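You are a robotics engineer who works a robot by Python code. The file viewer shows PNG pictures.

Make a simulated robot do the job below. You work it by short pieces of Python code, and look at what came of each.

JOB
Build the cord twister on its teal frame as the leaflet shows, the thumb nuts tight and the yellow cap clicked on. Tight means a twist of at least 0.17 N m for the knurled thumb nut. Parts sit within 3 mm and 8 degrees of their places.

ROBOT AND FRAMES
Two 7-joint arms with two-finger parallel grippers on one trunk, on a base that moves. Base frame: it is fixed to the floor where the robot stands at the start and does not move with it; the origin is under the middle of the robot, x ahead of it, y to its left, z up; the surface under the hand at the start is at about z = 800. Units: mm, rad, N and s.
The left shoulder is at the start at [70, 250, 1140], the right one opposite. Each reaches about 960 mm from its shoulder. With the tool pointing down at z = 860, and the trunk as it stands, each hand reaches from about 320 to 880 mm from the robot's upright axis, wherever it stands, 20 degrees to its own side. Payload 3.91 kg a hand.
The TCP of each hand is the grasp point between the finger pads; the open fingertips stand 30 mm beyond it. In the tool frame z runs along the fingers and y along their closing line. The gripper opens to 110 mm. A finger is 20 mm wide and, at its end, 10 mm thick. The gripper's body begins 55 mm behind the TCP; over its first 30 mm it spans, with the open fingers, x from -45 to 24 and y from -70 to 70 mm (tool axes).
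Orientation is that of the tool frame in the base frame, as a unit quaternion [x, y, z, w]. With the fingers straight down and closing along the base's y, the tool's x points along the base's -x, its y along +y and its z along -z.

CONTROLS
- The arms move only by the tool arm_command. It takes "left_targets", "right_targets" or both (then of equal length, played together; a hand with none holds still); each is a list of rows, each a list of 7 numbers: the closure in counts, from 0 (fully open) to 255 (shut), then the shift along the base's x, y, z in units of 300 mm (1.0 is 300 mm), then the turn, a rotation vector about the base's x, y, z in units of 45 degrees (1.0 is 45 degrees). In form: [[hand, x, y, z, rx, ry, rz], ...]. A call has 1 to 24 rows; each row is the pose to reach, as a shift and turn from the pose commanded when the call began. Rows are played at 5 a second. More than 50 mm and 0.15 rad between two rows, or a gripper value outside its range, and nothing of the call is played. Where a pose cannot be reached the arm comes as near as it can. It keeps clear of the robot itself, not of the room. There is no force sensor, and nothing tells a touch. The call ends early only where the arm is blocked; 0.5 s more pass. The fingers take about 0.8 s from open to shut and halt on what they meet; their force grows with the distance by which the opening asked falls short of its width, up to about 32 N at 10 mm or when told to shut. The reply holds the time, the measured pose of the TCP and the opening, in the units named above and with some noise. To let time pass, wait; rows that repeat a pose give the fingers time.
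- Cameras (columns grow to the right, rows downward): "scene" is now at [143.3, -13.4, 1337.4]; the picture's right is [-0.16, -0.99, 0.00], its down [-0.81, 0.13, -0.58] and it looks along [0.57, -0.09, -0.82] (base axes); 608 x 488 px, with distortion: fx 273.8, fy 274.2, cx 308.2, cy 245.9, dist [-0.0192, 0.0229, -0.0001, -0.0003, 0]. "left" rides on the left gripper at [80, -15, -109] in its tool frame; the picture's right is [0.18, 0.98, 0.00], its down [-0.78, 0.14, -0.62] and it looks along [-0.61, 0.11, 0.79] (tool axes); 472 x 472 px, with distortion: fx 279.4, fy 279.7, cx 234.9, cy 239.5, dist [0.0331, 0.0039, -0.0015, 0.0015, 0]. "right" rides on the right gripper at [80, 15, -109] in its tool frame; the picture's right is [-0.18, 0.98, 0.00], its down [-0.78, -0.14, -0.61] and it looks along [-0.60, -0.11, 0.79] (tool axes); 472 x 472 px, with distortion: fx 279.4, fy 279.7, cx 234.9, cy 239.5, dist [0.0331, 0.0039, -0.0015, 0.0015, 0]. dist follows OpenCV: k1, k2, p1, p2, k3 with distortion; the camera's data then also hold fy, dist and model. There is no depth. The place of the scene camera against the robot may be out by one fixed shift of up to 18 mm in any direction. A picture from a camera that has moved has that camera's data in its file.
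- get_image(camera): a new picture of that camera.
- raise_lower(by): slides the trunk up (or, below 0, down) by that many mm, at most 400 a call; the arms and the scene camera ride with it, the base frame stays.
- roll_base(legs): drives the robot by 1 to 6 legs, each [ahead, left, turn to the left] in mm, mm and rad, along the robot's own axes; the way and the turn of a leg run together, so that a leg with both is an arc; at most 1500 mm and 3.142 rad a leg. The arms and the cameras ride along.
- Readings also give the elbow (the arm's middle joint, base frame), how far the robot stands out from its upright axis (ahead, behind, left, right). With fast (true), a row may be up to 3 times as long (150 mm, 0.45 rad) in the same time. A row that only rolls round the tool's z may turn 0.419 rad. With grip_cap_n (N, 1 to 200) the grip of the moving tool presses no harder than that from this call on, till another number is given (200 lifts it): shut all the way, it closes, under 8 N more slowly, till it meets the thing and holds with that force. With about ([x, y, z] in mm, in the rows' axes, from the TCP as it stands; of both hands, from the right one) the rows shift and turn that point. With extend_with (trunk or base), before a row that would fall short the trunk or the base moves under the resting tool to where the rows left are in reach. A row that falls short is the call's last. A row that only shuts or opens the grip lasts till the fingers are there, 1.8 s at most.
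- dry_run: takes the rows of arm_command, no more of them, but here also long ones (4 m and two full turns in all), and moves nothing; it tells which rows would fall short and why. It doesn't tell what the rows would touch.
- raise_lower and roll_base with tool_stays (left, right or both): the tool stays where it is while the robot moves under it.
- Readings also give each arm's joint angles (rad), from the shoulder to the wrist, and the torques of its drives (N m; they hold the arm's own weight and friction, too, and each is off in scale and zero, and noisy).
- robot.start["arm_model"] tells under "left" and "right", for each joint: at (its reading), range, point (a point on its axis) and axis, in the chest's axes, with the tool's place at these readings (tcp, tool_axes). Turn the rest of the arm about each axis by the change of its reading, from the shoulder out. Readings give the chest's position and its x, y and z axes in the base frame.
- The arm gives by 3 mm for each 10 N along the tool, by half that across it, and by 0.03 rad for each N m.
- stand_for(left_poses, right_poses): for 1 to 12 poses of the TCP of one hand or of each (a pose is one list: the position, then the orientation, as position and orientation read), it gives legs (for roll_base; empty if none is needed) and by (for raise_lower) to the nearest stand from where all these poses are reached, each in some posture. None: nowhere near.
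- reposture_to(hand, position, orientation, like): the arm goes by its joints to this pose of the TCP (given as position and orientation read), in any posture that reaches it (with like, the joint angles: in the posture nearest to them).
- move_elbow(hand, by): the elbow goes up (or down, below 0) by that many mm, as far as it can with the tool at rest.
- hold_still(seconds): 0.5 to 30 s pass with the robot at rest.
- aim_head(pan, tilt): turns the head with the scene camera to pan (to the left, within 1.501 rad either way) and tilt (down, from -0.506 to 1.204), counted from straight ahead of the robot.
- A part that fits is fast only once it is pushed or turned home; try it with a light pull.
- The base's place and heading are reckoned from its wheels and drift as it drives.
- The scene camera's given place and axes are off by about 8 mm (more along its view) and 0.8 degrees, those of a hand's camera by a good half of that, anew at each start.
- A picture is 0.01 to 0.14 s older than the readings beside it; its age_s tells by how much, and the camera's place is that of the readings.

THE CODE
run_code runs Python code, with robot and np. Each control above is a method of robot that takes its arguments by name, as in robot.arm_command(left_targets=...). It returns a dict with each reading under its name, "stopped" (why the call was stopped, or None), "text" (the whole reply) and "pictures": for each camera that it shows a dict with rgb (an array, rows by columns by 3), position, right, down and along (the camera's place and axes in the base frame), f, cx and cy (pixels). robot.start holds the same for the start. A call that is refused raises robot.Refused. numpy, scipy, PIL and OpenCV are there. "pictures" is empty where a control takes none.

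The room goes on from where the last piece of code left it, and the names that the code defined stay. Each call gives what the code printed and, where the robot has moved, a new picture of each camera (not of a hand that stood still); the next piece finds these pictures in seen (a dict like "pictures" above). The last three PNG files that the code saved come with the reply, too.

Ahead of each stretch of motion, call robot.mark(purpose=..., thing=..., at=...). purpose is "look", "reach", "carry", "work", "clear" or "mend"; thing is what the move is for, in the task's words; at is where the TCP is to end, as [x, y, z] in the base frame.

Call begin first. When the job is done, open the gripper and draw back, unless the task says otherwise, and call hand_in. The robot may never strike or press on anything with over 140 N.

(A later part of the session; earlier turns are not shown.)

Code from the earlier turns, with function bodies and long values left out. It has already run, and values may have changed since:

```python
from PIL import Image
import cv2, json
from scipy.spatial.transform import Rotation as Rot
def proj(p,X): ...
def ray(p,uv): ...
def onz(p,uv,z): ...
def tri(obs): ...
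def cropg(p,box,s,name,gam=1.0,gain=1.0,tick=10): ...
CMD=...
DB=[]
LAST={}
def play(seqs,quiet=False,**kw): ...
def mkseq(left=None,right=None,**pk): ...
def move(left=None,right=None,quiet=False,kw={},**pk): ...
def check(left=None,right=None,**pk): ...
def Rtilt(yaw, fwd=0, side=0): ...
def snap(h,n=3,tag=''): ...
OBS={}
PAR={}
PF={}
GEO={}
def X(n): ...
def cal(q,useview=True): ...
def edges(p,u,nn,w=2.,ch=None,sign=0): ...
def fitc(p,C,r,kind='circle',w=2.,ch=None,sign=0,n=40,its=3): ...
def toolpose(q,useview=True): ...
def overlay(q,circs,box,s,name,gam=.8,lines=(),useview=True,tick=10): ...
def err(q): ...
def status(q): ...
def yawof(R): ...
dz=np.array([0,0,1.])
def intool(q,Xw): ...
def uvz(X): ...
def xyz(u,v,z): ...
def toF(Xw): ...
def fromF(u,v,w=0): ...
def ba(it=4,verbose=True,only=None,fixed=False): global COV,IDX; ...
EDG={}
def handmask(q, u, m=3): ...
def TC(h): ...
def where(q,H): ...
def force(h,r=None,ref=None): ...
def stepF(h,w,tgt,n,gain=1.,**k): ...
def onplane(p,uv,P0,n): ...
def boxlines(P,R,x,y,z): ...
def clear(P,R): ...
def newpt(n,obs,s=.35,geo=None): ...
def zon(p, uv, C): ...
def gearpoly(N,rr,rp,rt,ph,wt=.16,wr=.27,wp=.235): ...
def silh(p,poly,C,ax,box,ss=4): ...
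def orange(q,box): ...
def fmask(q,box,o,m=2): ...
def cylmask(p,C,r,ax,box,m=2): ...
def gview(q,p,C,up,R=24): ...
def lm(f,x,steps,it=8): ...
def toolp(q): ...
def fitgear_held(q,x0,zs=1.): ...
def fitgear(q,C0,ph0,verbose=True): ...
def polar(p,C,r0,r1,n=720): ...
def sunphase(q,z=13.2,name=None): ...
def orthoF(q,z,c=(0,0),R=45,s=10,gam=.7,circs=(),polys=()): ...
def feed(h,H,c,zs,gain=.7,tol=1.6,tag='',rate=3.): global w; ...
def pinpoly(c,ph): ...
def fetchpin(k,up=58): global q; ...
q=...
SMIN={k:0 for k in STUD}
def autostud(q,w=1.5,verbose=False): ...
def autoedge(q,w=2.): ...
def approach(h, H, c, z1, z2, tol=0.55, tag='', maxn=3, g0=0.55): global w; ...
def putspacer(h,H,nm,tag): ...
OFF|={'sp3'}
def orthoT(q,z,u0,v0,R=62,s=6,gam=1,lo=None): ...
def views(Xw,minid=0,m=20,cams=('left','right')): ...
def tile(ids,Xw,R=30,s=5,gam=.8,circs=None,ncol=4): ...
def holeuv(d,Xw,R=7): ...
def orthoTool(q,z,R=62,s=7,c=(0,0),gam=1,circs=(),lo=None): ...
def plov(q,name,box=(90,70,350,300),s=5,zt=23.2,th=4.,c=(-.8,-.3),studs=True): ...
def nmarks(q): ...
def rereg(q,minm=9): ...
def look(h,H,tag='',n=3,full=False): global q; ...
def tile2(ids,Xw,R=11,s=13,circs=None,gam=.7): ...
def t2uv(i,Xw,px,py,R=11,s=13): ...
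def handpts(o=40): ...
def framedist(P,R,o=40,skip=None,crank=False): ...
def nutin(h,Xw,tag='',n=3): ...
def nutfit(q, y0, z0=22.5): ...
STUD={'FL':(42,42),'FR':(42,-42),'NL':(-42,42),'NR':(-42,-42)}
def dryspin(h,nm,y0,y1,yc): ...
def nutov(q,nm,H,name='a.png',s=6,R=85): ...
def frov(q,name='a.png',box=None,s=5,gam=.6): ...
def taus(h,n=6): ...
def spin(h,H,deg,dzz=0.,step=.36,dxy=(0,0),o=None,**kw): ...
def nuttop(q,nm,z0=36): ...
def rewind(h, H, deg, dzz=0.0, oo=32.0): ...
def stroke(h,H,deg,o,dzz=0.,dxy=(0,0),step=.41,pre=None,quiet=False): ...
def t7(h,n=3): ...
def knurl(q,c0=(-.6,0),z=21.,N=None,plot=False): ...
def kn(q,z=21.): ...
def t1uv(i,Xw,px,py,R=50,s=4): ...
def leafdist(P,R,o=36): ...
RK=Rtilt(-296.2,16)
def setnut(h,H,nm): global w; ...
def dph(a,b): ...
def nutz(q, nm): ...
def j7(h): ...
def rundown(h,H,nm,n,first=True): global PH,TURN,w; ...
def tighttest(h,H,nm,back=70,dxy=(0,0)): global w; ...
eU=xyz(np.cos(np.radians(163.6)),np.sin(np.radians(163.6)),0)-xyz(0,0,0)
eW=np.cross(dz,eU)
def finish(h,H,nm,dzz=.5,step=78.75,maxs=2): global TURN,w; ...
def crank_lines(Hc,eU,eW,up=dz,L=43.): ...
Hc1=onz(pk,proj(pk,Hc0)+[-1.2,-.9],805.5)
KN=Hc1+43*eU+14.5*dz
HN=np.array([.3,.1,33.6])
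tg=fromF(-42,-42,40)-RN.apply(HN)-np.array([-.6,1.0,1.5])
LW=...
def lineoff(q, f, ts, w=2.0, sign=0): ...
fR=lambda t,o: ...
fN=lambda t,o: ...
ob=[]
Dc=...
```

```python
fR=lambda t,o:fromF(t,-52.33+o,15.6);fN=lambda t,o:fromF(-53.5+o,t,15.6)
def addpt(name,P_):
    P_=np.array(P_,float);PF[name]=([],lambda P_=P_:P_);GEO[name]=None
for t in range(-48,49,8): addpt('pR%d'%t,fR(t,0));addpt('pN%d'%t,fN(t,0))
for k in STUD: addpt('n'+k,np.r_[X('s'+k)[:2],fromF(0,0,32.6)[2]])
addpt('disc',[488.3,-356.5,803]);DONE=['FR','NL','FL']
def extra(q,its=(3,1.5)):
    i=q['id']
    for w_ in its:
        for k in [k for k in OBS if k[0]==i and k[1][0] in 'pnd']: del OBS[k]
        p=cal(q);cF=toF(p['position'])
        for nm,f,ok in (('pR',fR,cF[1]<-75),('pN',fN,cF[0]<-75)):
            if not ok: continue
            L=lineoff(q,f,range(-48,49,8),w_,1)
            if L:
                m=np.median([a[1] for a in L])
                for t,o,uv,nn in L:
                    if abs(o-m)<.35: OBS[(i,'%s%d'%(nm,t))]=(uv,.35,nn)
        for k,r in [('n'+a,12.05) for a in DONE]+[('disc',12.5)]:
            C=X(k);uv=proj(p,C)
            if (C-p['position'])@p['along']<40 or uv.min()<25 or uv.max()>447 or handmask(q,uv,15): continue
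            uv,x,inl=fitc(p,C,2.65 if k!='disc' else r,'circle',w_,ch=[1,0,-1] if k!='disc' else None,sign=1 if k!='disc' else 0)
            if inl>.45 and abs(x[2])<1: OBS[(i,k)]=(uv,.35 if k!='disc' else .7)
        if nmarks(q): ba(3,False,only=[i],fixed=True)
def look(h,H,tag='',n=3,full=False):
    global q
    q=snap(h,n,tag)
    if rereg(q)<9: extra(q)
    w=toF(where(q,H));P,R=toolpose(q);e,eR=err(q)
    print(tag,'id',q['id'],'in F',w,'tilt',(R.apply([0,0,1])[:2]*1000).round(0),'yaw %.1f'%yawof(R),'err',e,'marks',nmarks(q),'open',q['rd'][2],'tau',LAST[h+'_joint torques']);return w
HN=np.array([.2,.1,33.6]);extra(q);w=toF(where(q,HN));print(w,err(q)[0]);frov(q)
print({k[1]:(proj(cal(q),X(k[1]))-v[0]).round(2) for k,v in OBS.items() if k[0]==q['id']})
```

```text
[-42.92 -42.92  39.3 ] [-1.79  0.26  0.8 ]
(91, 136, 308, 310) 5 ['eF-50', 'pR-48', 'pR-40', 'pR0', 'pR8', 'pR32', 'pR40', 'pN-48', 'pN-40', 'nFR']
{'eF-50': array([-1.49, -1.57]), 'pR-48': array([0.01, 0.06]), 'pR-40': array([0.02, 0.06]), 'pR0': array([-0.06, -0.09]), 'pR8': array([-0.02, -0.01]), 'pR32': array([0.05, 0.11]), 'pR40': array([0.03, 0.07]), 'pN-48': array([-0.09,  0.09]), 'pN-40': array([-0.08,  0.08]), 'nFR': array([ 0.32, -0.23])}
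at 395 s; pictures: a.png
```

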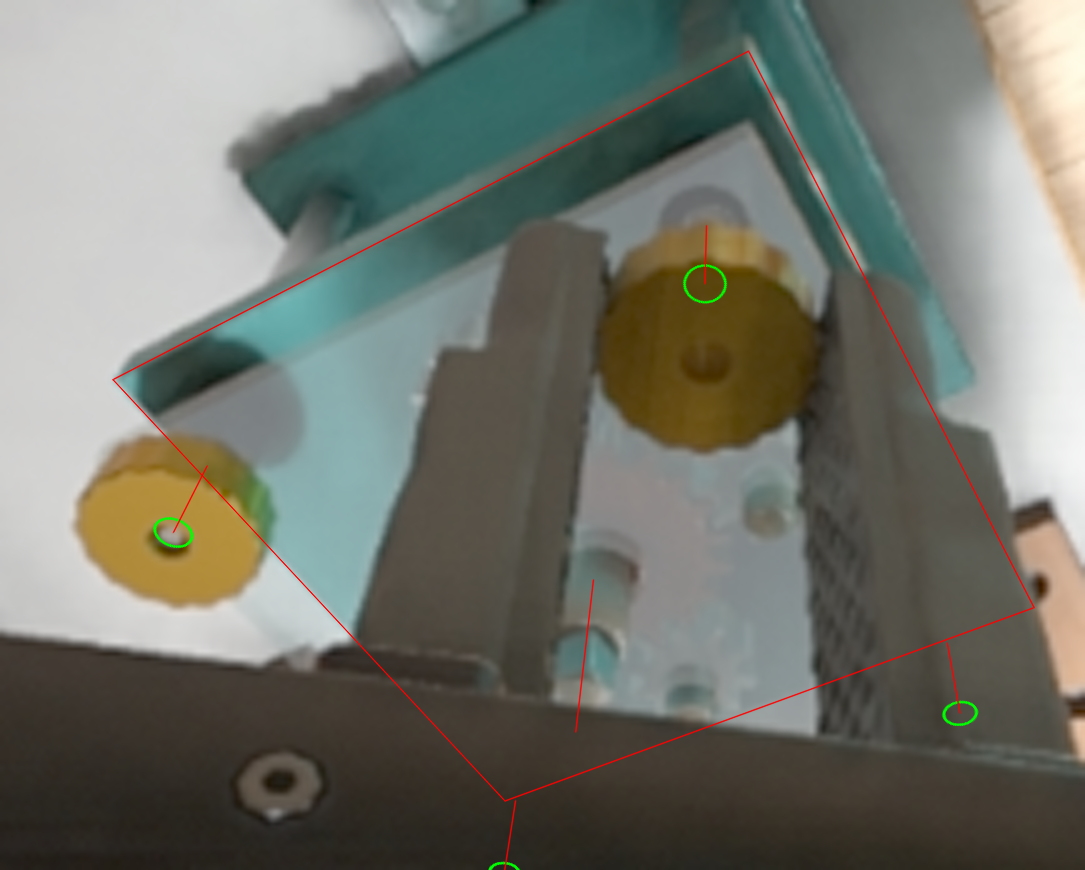

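```python
def look(h,H,tag='',n=3,full=False):
    global q
    q=snap(h,n,tag);m=rereg(q)
    if m<9:
        if m<4:
            for k in [k for k in OBS if k[0]==q['id']]: del OBS[k]
            PAR['v%d'%q['id']][:]=0
        extra(q,(4.5,2,1.5))
    w=toF(where(q,H));P,R=toolpose(q);e,eR=err(q)
    print(tag,'id',q['id'],'in F',w,'tilt',(R.apply([0,0,1])[:2]*1000).round(0),'yaw %.1f'%yawof(R),'err',e,'marks',nmarks(q),'open',q['rd'][2],'tau',LAST[h+'_joint torques']);return w
print(toF(X('sNR')));c=STUD['NR']
ok=approach('left',HN,c,33.8,32.3,tol=.7,tag='nut',g0=.55);print(ok);frov(q)
```

```text
[-41.95 -41.95  30.  ]
nut id 245 in F [-41.91 -42.66  34.2 ] tilt [-0. -0.] yaw 41.9 err [-1.27 -0.14  1.2 ] marks 11 open 23.4 tau [23.31, 0.37, 12.18, 0.21, -0.11, -0.14, -0.05]
True
(89, 138, 311, 310) 5 ['pR-48', 'pR-40', 'pR0', 'pR8', 'pR24', 'pR32', 'pR40', 'pN-48', 'pN-40', 'nFR', 'disc']
at 397 s; pictures: scene, left, a.png
```

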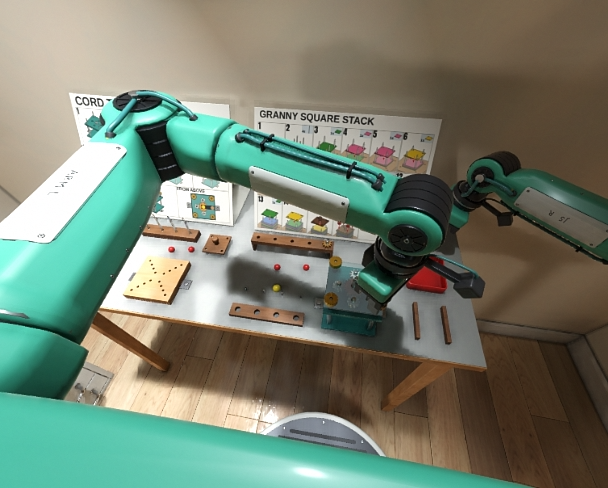

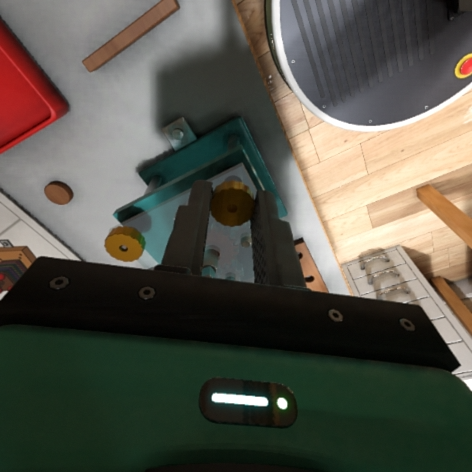

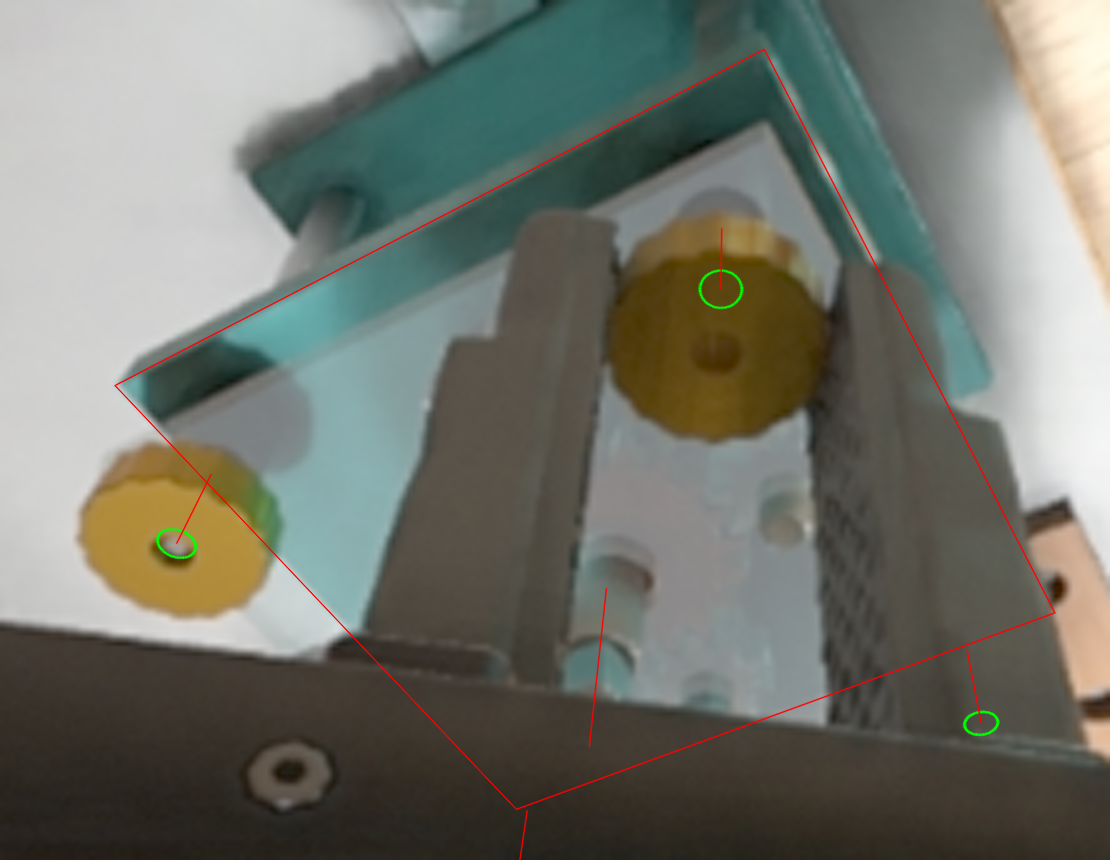

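```python
ok=feed('left',HN,c,[27.5],gain=.7,tag='nut',rate=2.,tol=1.5)
if ok:
    stepF('left',w,[c[0],c[1],22.8],3,gain=.5);w=look('left',HN,'on thread');print(kn(q,21.6))
    if 23<w[2]<25.3:
        robot.mark(purpose='work',thing='thumb nut',at=list(CMD['left'][0]-3*dz))
        ok=rundown('left',HN,'NR',4);print(ok)
```

```text
nut id 246 in F [-41.89 -42.29  29.39] tilt [2. 1.] yaw 42.0 err [-1.27 -0.27  3.09] marks 8 open 23.4 tau [23.05, 0.43, 11.98, 0.08, -0.17, -0.08, -0.1]
held up by 1.9
at 398 s; pictures: scene, left
```

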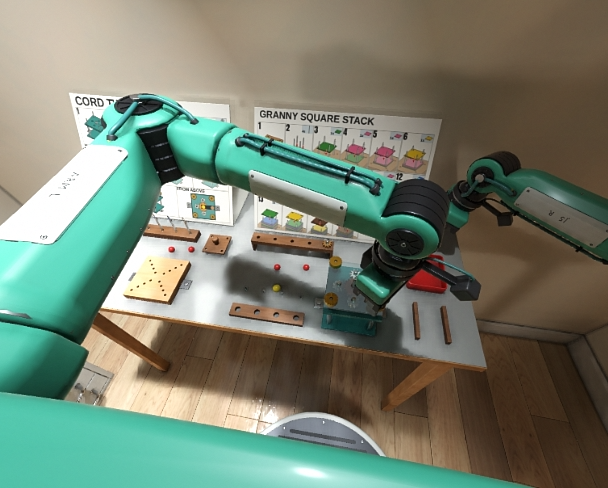

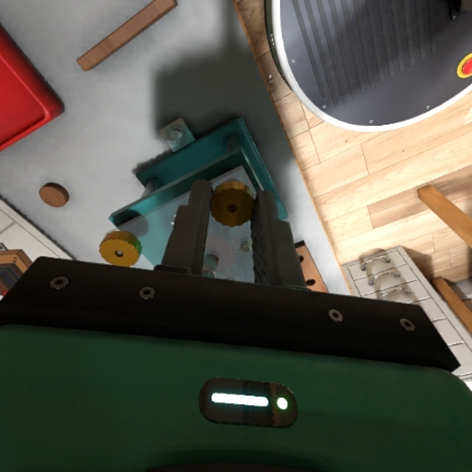

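```python
zrd=lambda h,H:toF(np.array(LAST[h+'_position'])+Rot.from_quat(LAST[h+'_orientation']).apply(H))
print(zrd('left',HN))
stepF('left',w,[c[0],c[1],w[2]-3],2,gain=.5);w=look('left',HN,'nut');print(zrd('left',HN))
```

```text
[-42.09 -42.58  28.62]
nut id 247 in F [-41.66 -42.05  25.1 ] tilt [ 1. -3.] yaw 42.0 err [-0.97 -0.11  1.8 ] marks 8 open 23.4 tau [22.85, 1.44, 10.61, 0.52, -0.17, -0.68, -0.04]
[-42.04 -42.27  25.23]
at 398 s; pictures: scene, left
```

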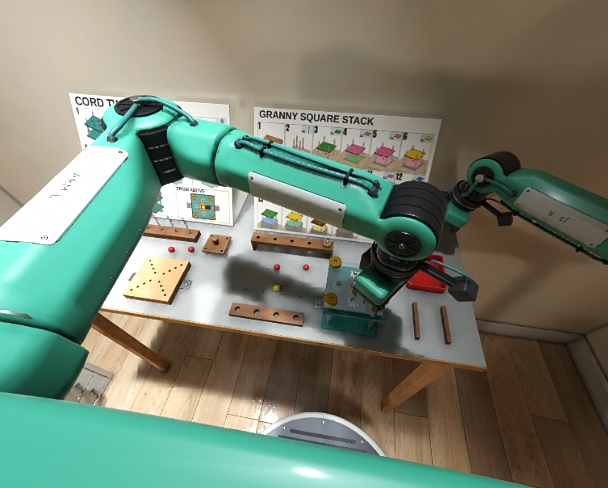

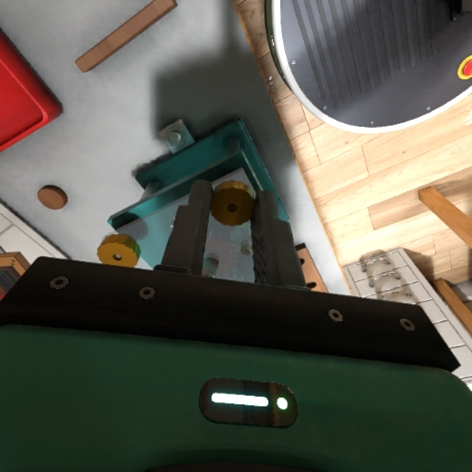

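```python
stepF('left',w,[c[0],c[1],w[2]-2.2],2,gain=.4);w=look('left',HN,'on thread');print(zrd('left',HN),kn(q,21.6))
if 22.8<w[2]<25.6:
    robot.mark(purpose='work',thing='thumb nut',at=list(CMD['left'][0]-3*dz))
    ok=rundown('left',HN,'NR',4);print(ok)
```

```text
on thread id 248 in F [-41.7  -42.11  25.02] tilt [ 3. -2.] yaw 42.0 err [-0.93 -0.22  3.92] marks 8 open 23.4 tau [19.57, -0.54, 8.21, 0.15, -0.05, -0.15, -0.09]
[-42.09 -42.26  25.22] {'n': 16, 'c': array([ 0.9 , -0.02]), 'r': np.float64(12.43), 'amp': np.float64(0.2), 'ph': np.float64(-9.9), 'world': np.float64(6.9)}
turn id 249 in F [-42.29 -41.35  22.94] tilt [ 0. -3.] yaw 77.1 err [-1.3   0.65  2.56] marks 19 open 23.4 tau [21.43, 0.83, 8.82, 0.93, 0.27, -0.47, -0.08]
   turned 325 slip -1.2 [0.51 0.04]
back id 250 in F [-41.18 -40.72  22.61] tilt [-3. -1.] yaw 50.7 err [0.02 1.02 1.23] marks 9 open 30.8 tau [22.96, 0.5, 12.02, 0.42, -0.16, -0.07, -0.09]
   nut top 34.9 in tool [ 1.79  0.4  21.29] ph 6.4
turn id 251 in F [-42.27 -41.85  21.79] tilt [0. 0.] yaw 76.6 err [-0.55  0.72  0.95] marks 9 open 23.6 tau [22.52, -0.83, 12.13, 1.62, 0.95, 0.18, -0.11]
   turned 659 slip -0.4 [0.47 0.04]
back id 252 in F [-42.55 -41.99  21.93] tilt [-6.  1.] yaw 51.0 err [-0.64  0.61  1.09] marks 5 open 30.7 tau [22.73, 0.47, 11.43, 0.14, -0.11, -0.11, -0.08]
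   nut top 34.5 in tool [-0.02 -0.35 21.04] ph 3.0
turn id 253 in F [-42.31 -41.95  20.77] tilt [-1.  0.] yaw 76.6 err [-0.59  0.63  0.67] marks 19 open 24.2 tau [21.81, -0.21, 10.78, 1.75, 0.94, -0.29, -0.08]
   turned 994 slip -0.7 [-0.73  0.13]
back id 254 in F [-43.92 -42.02  21.46] tilt [-5.  2.] yaw 50.7 err [-2.05  0.79  1.37] marks 8 open 31.0 tau [23.44, -0.11, 11.95, 0.24, -0.17, -0.19, -0.13]
   nut top 33.6 in tool [-0.71 -1.32 21.41] ph -0.3
turn id 255 in F [-42.43 -42.4   21.52] tilt [-0. -2.] yaw 76.3 err [-1.89  0.41  2.05] marks 18 open 23.6 tau [21.91, 0.51, 9.9, 0.67, 0.34, -0.66, -0.09]
   turned 1328 slip -0.2 [-0.18  0.01]
True
at 426 s; pictures: scene, left
```

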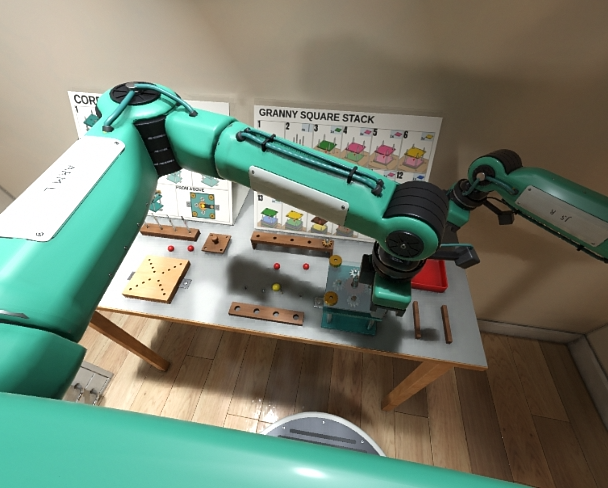

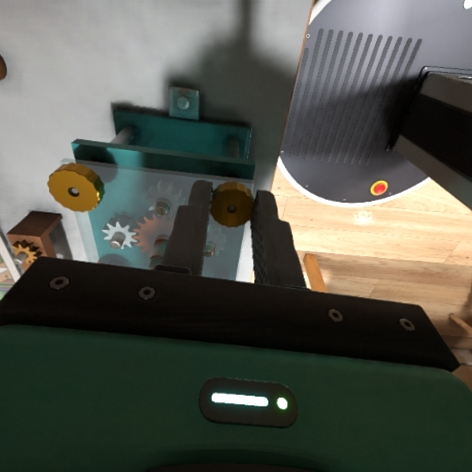

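```python
ok=finish('left',HN,'NR',dzz=.8,maxs=1);print(ok)
```

```text
back id 256 in F [-41.87 -41.89  21.35] tilt [-2. -2.] yaw 51.1 err [-1.2   0.82  1.08] marks 8 open 30.5 tau [22.83, -0.4, 11.58, -0.05, -0.16, -0.1, -0.09]
   nut top 33.1 in tool [ 0.39  0.19 21.89] ph -2.5
turn id 257 in F [-41.86 -41.69  20.84] tilt [1. 5.] yaw -27.7 err [-1.25  0.78  0.69] marks 11 open 23.6 tau [26.07, 1.09, 14.24, 0.9, 0.5, -0.68, 0.01]
   turned 1407 slip 0.1 lag 0 torque -0.09 [ 0.13 -0.03]
turn id 258 in F [-42.28 -40.78  21.39] tilt [-6. -2.] yaw -106.1 err [-1.27  1.97  1.36] marks 13 open 23.6 tau [24.98, 0.52, 13.35, -0.57, -0.56, -0.66, -0.44]
   turned 1486 slip -6.2 lag 6 torque 0.36 [-0.53  0.05]
twist id 259 in F [-41.76 -39.63  21.34] tilt [-1.  0.] yaw -117.3 err [-0.72  2.95  1.31] marks 11 open 23.6 tau [24.61, 0.17, 13.18, 0.52, 0.16, -0.17, -0.2]
   nut followed by -1.0 of -11 deg; wrist lag 3 mrad; torque -0.2
True
at 434 s; pictures: scene, left
```

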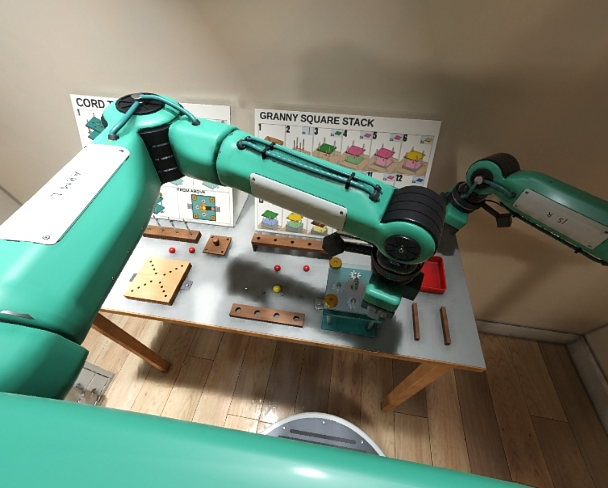

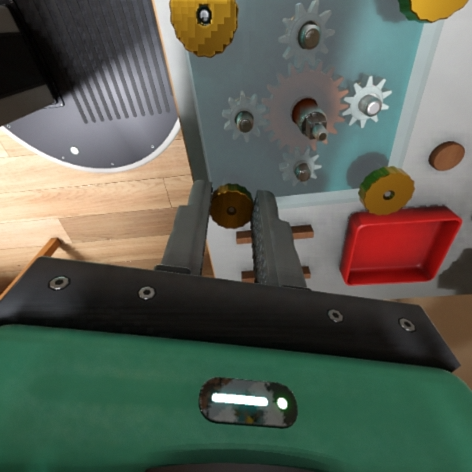

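```python
DONE.append('NR');SMIN['NR']=99
vs=views(fromF(0,0,44),minid=174);print(vs)
ids=[183,188,207,215,217,224,234,259]
sq_=lambda h,a=0:[(h*x,h*y) for x,y in((1,1),(1,-1),(-1,-1),(-1,1))]
ims=[orthoF(DB[i],44,R=12,s=13,gam=.7,polys=[sq_(3.5)]) for i in ids]
for im,i in zip(ims,ids): cv2.putText(im,str(i),(3,14),0,.5,(255,0,255),1)
Image.fromarray(np.vstack([np.hstack(ims[:4]),np.hstack(ims[4:])])).save('a.png')
Image.fromarray(np.vstack([tile2(ii,fromF(0,0,44),R=14,s=11,circs=[(fromF(0,0,36),6),(fromF(0,0,44),3,(255,0,0)),(fromF(0,0,52),3,(0,0,255))]) for ii in ([186,194,206,212],[228,233,258,259])])).save('b.png')
```

```text
[(174, 171), (175, 168), (176, 166), (177, 166), (178, 164), (179, 162), (180, 159), (181, 159), (182, 159), (183, 120), (184, 163), (186, 158), (187, 157), (188, 116), (190, 157), (192, 158), (194, 158), (196, 158), (202, 161), (203, 156), (204, 156), (205, 151), (206, 149), (207, 133), (208, 144), (209, 132), (210, 144), (211, 132), (212, 143), (213, 131), (214, 142), (215, 131), (216, 139), (217, 134), (218, 130), (222, 146), (223, 142), (224, 135), (225, 132), (226, 147), (227, 138), (228, 148), (229, 136), (230, 146), (231, 134), (232, 144), (233, 135), (234, 131), (235, 170), (258, 136), (259, 132)]
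at 434 s; pictures: a.png, b.png
```

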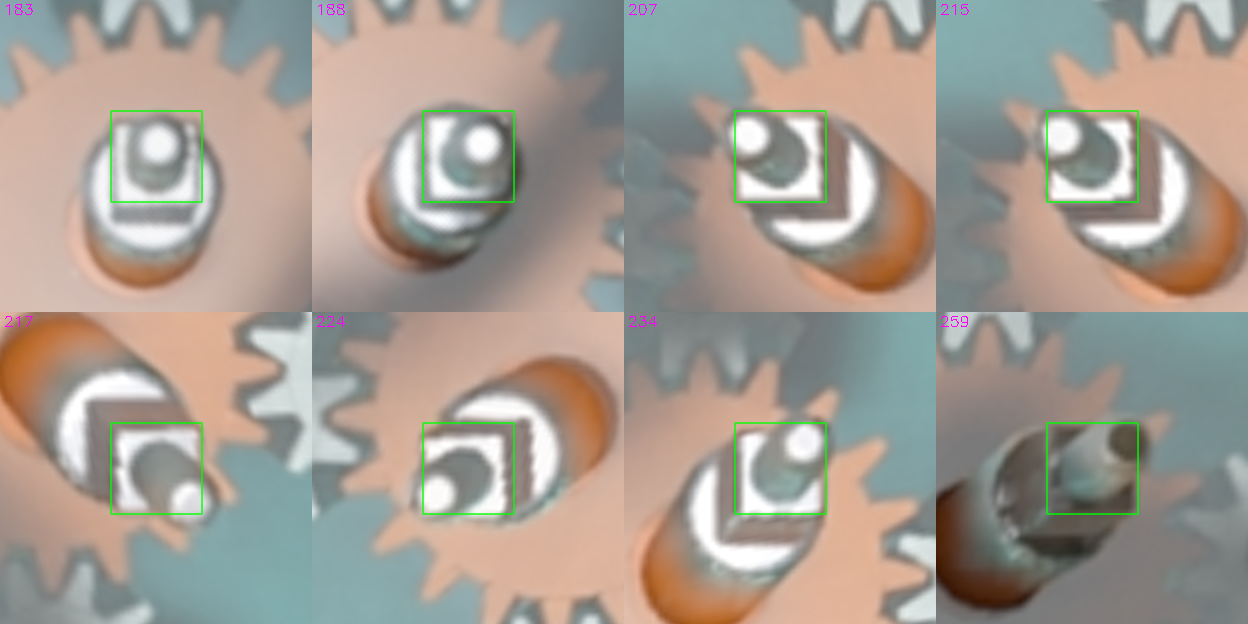

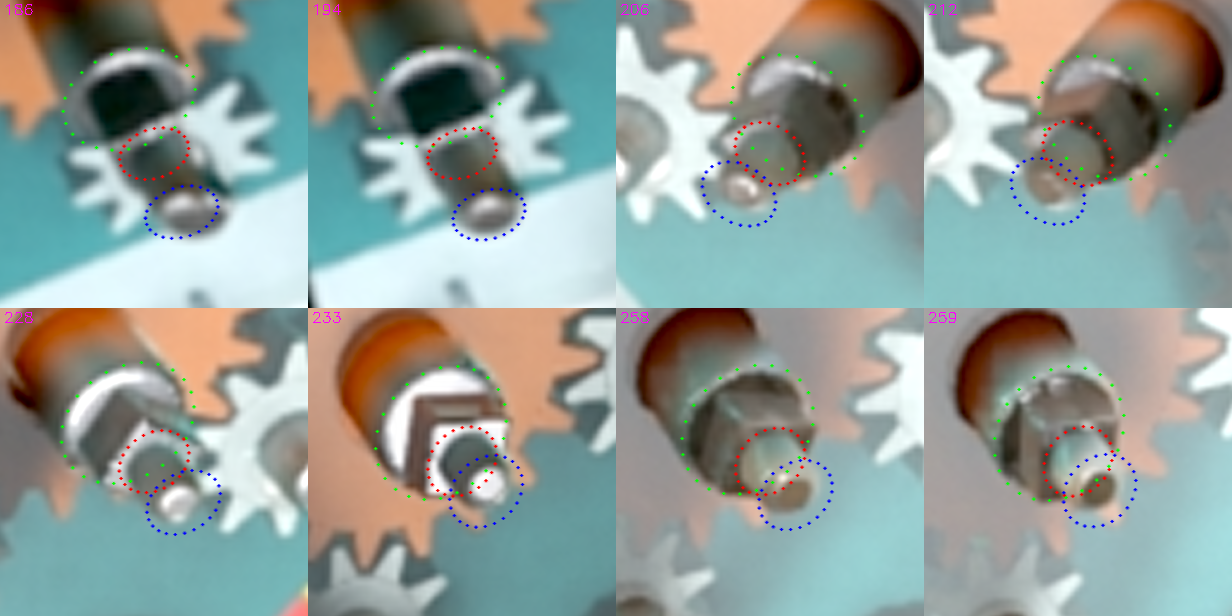

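```python
qk0=snap('right',5,'crank pre');status(qk0);print(intool(qk0,KN))
overlay(qk0,[],(120,150,290,260),7,'a.png',gam=.5,lines=crank_lines(Hc1,eU,eW));
Cp=X('yb');print(uvz(Cp));vs=views(Cp,minid=20);print(sorted(vs,key=lambda a:a[1])[:40])
```

```text
id 260 TCP [ 563.05 -489.73  840.48] z-axis [ 117.8  249.3 -961.2] yaw 63.79 | err [-1.26 -1.21  1.83] [1.9 3.8 1. ] rd-err [ 0.45 -1.57  0.02]
[-2.02  1.23 21.89]
[422.58 -24.52 804.27]
[(131, 266), (217, 270), (237, 275), (218, 278), (130, 280), (234, 281), (238, 282), (63, 287), (26, 288), (24, 289), (25, 289), (129, 290), (62, 291), (23, 293), (21, 294), (20, 296), (128, 297), (149, 297), (152, 297), (127, 299), (60, 300), (78, 300), (79, 300), (77, 302), (76, 306), (148, 309), (34, 310), (35, 310), (33, 312), (32, 313), (31, 314), (75, 315), (147, 317), (30, 319), (112, 319), (74, 321), (145, 321), (146, 321), (144, 322), (111, 323)]
at 434 s; pictures: a.png
```

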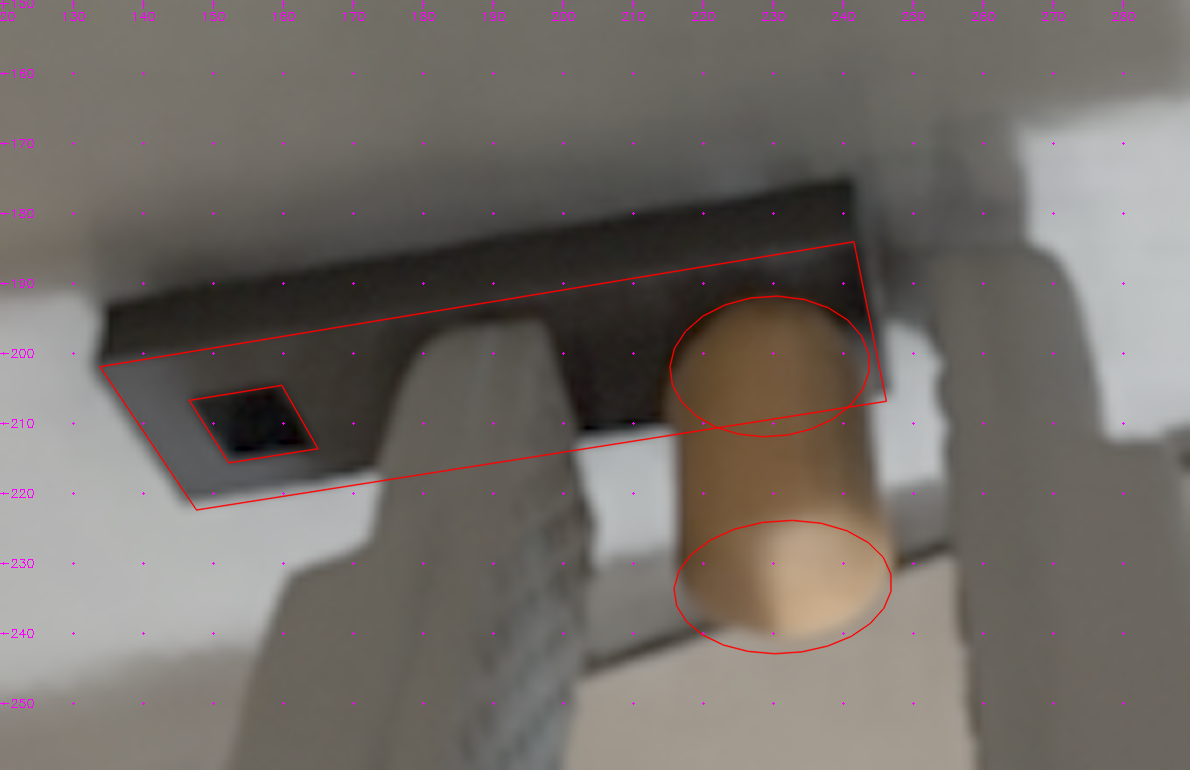

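```python
robot.mark(purpose='reach',thing='crank',at=list(CMD['right'][0]))
P,R=toolpose(qk0);p=CMD['right'][0]+R.apply([-.3,1.1,0]);L0=CMD['left'];R0=CMD['right'][1]
play({'right':[(p,R0,24.),(p,R0,4.),(p,R0,4.)],'left':[(L0[0],L0[1],32.)]*3})
qk1=snap('right',6,'crank held');status(qk1)
pk=cal(qk1)
overlay(qk1,[],(120,150,290,260),7,'a.png',gam=.5,lines=crank_lines(Hc1,eU,eW));
```

```text
right t=435.6 cmd [ 563.45 -487.78  838.74] err [-1.45 -1.82  1.16] rot(mrad) [2. 6. 0.] open 14.5 
  q [1.166, 0.745, -1.299, 1.538, -1.721, 1.311, 2.606] tau [20.97, 4.75, 9.99, 1.84, -0.07, -0.15, -0.24] chest [-47.5, -173.2, 1153.7]
left t=435.6 cmd [ 316.28 -293.94  929.6 ] err [-1.18  2.14  1.7 ] rot(mrad) [3. 2. 3.] open 31.5 
  q [1.576, 0.166, -1.662, 2.037, 1.534, -1.489, -0.019] tau [22.77, -0.26, 11.53, 0.06, -0.17, -0.15, -0.03] chest [-47.5, -173.2, 1153.7]
id 261 TCP [ 560.55 -489.12  839.75] z-axis [ 116.3  250.2 -961.2] yaw 63.56 | err [-2.9  -1.34  1.01] [ 3.2  6.2 -2.2] rd-err [ 1.45 -0.48  0.15]
at 436 s; pictures: scene, right, left, a.png
```

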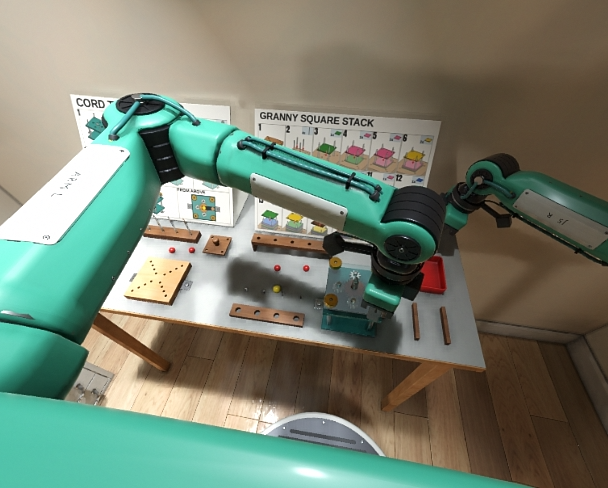

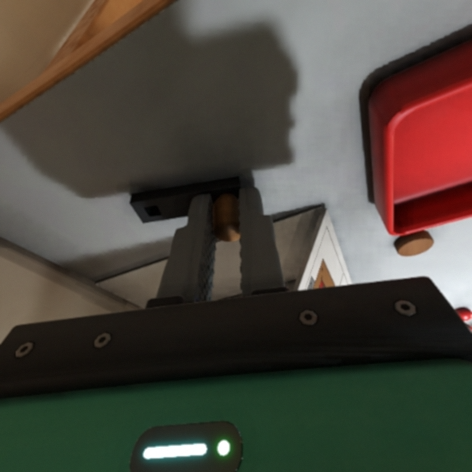

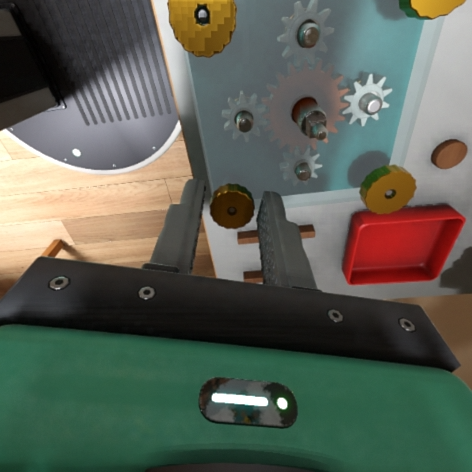

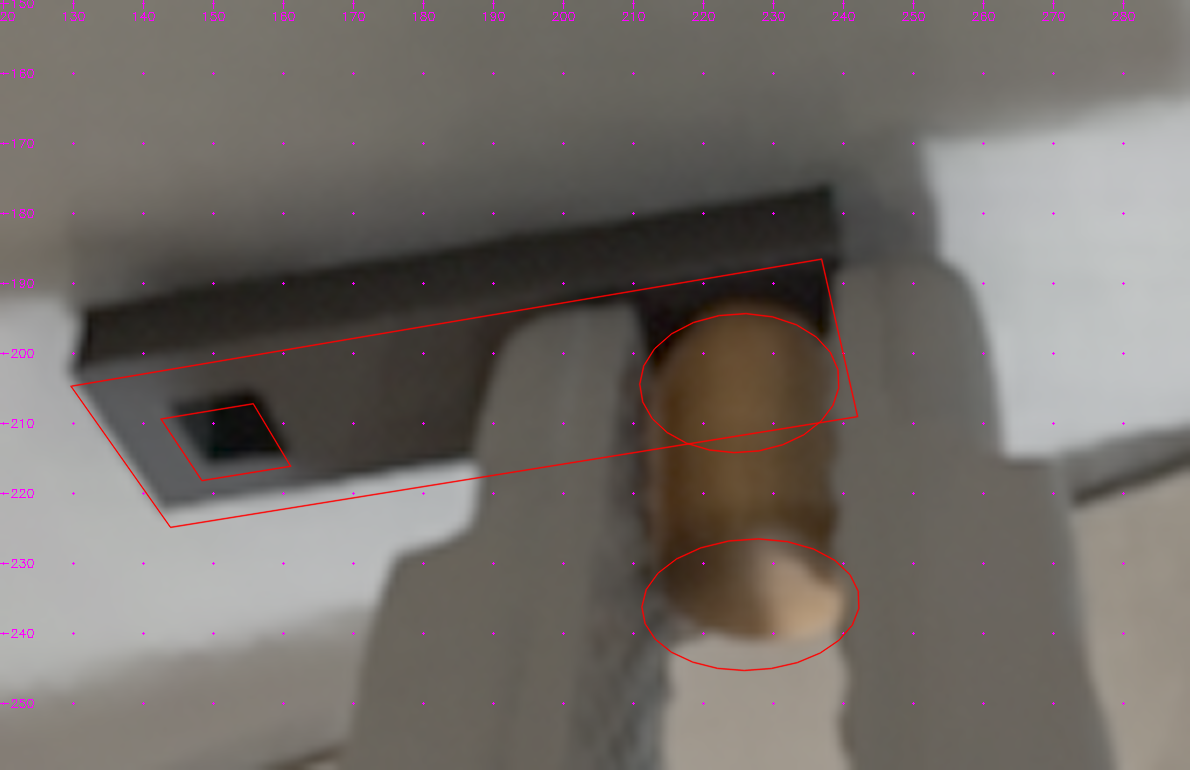

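```python
Pk,Rk=toolpose(qk1);Pk=Pk.copy()
tp=toolp(qk1);UPt=Rk.inv().apply(dz);EUt=Rk.inv().apply(eU);zrel=805.4-839.85   # bar top below the TCP
def onbar(uv,dzb=0.):
    c_,v=ray(tp,uv);return c_+v*((zrel+dzb-c_@UPt)/(v@UPt))
HT=onbar((152.4,210.5));print('hole top in tool',HT,'up',UPt,'dir',EUt)
HK=HT-7*UPt
RC=Rtilt(-189.8,16);tg=fromF(-.3,.15,59)-RC.apply(HK)-np.array([-1.5,-.3,1.5]);p0=CMD['right'][0];print(tg)
RW=[dict(p=p0-RK.apply([0,0,35]),v=110),dict(p=p0+[-25,-35,85],R=Rtilt(-290,16)),dict(p=[475,-440,985],R=Rtilt(-245,16)),dict(p=tg+[25,-45,22],R=Rtilt(-198,16)),dict(p=tg+[3,-6,9],R=RC),dict(p=tg,R=RC,v=30)]
RY=Rtilt(-133.3);hY=np.r_[Cp[:2],862]-[-1.2,.6,0];p0=CMD['left'][0]
LW=[dict(p=p0+22*dz,o=32,v=110),dict(p=p0+[-4,18,48],R=Rtilt(-120)),dict(p=[335,-190,975],R=Rtilt(-126),o=32),dict(p=hY+[-14,-12,70],R=RY,o=30),dict(p=hY,R=RY,o=30,v=120)]
sq=mkseq(LW,RW)
def crpts(P,R): return P+R.apply([HK+a*EUt+b*np.cross(UPt,EUt) for a in(-9,20,52) for b in(-9,9)])
print([leafdist(s[0],s[1],15)[0] for s in sq['right']]);print([round(min(np.hypot(max((593+(u[2]-800)/1.92)-u[0],0)*.88,max(-341-u[1],0)) for u in map(uvz,crpts(s[0],s[1])))) for s in sq['right']])
print([toF(s[0]+s[1].apply(HK)).round(0).tolist() for s in sq['right'][-9:]]);print([framedist(s[0],s[1],32,skip='NR')[1] for s in sq['left']]);print([int(np.linalg.norm(a[0]-b[0])) for a,b in zip(sq['left'],sq['right'])])
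r=check(left=LW,right=RW)
```

```text
hole top in tool [  2.61 -43.48  34.78] up [-0.28  0.01 -0.96] dir [0.   1.   0.01]
[ 364.4  -302.54  974.62]
[np.float64(21.0), np.float64(33.9), np.float64(56.6), np.float64(56.2), np.float64(51.4), np.float64(55.3), np.float64(66.4), np.float64(71.8), np.float64(79.0), np.float64(93.7), np.float64(86.5), np.float64(79.1), np.float64(84.5), np.float64(96.8), np.float64(110.8), np.float64(128.6), np.float64(142.3), np.float64(142.1)]
[29, 38, 59, 58, 43, 29, 35, 48, 66, 85, 103, 123, 143, 163, 183, 205, 220, 220]
[[157.0, -117.0, 68.0], [137.0, -101.0, 71.0], [116.0, -86.0, 73.0], [95.0, -72.0, 75.0], [74.0, -59.0, 77.0], [52.0, -46.0, 78.0], [27.0, -26.0, 75.0], [5.0, -4.0, 65.0], [1.0, 1.0, 58.0]]
[4.5, 12.9, 26.7, 29.7, 22.2, 22.1, 27.5, 32.9, 32.1, 37.6, 45.8, 59.7, 71.4, 73.7, 65.5, 62.9, 62.8, 63.0]
[325, 322, 320, 318, 315, 310, 307, 303, 298, 291, 286, 283, 282, 280, 277, 264, 245, 239]
18 rows: every row is in reach
at 436 s; pictures: scene
```

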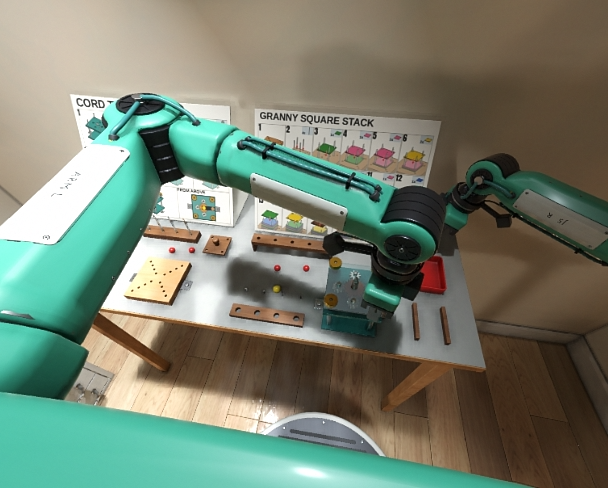

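```python
OFF.add('yb')
robot.mark(purpose='carry',thing='crank',at=list(tg))
move(left=LW,right=RW)
qy=snap('left',5,'cap hover')
w=look('right',HK,'crank',n=6);frov(q)
def crov(q,name='b.png',box=(115,150,255,260),s=9,H=None,gam=.55):
    P,R=toolpose(q);H=HT if H is None else H;u_,e_=R.apply(UPt),R.apply(EUt)
    ls=crank_lines(P+R.apply(H),e_,np.cross(u_,e_),u_)[:2]+[[fromF(-.3+3.4*a,.15+3.4*b,44) for a,b in((1,1),(1,-1),(-1,-1),(-1,1),(1,1))]]
    overlay(q,[(fromF(-.3,.15,52),1.5),(fromF(-.3,.15,36.5),5.5)],box,s,name,gam=gam,lines=ls)
crov(q)
```

```text
left t=440.4 cmd [413.44 -96.69 862.  ] err [-1.04  1.19  3.5 ] rot(mrad) [ 4. -0. -3.] open 30.3 
  q [1.48, 0.738, -1.749, 2.162, 1.375, -1.414, -0.726] tau [21.58, 0.42, 11.06, 1.33, 0.03, -0.24, -0.02] chest [-48.4, -170.9, 1150.1]
right t=440.4 cmd [ 364.4  -302.54  974.62] err [ 0.1  -0.06  4.58] rot(mrad) [-2.  3. -5.] open 14.5 
  q [1.457, 0.511, -1.412, 2.004, -1.339, 1.721, 1.539] tau [20.85, 2.78, 10.77, 0.18, 0.04, 0.06, -0.21] chest [-48.4, -170.9, 1150.1]
crank id 263 in F [ 2.33  2.09 60.75] tilt [-273.   47.] yaw 169.9 err [1.31 1.21 3.31] marks 8 open 14.5 tau [20.85, 2.78, 10.77, 0.18, 0.04, 0.06, -0.21]
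(7, 21, 260, 234) 5 ['eL7', 'eL20', 'eL33', 'eL50', 'eN33', 'nFR', 'nNL', 'nFL']
at 440 s; pictures: scene, right, left, a.png, b.png
```

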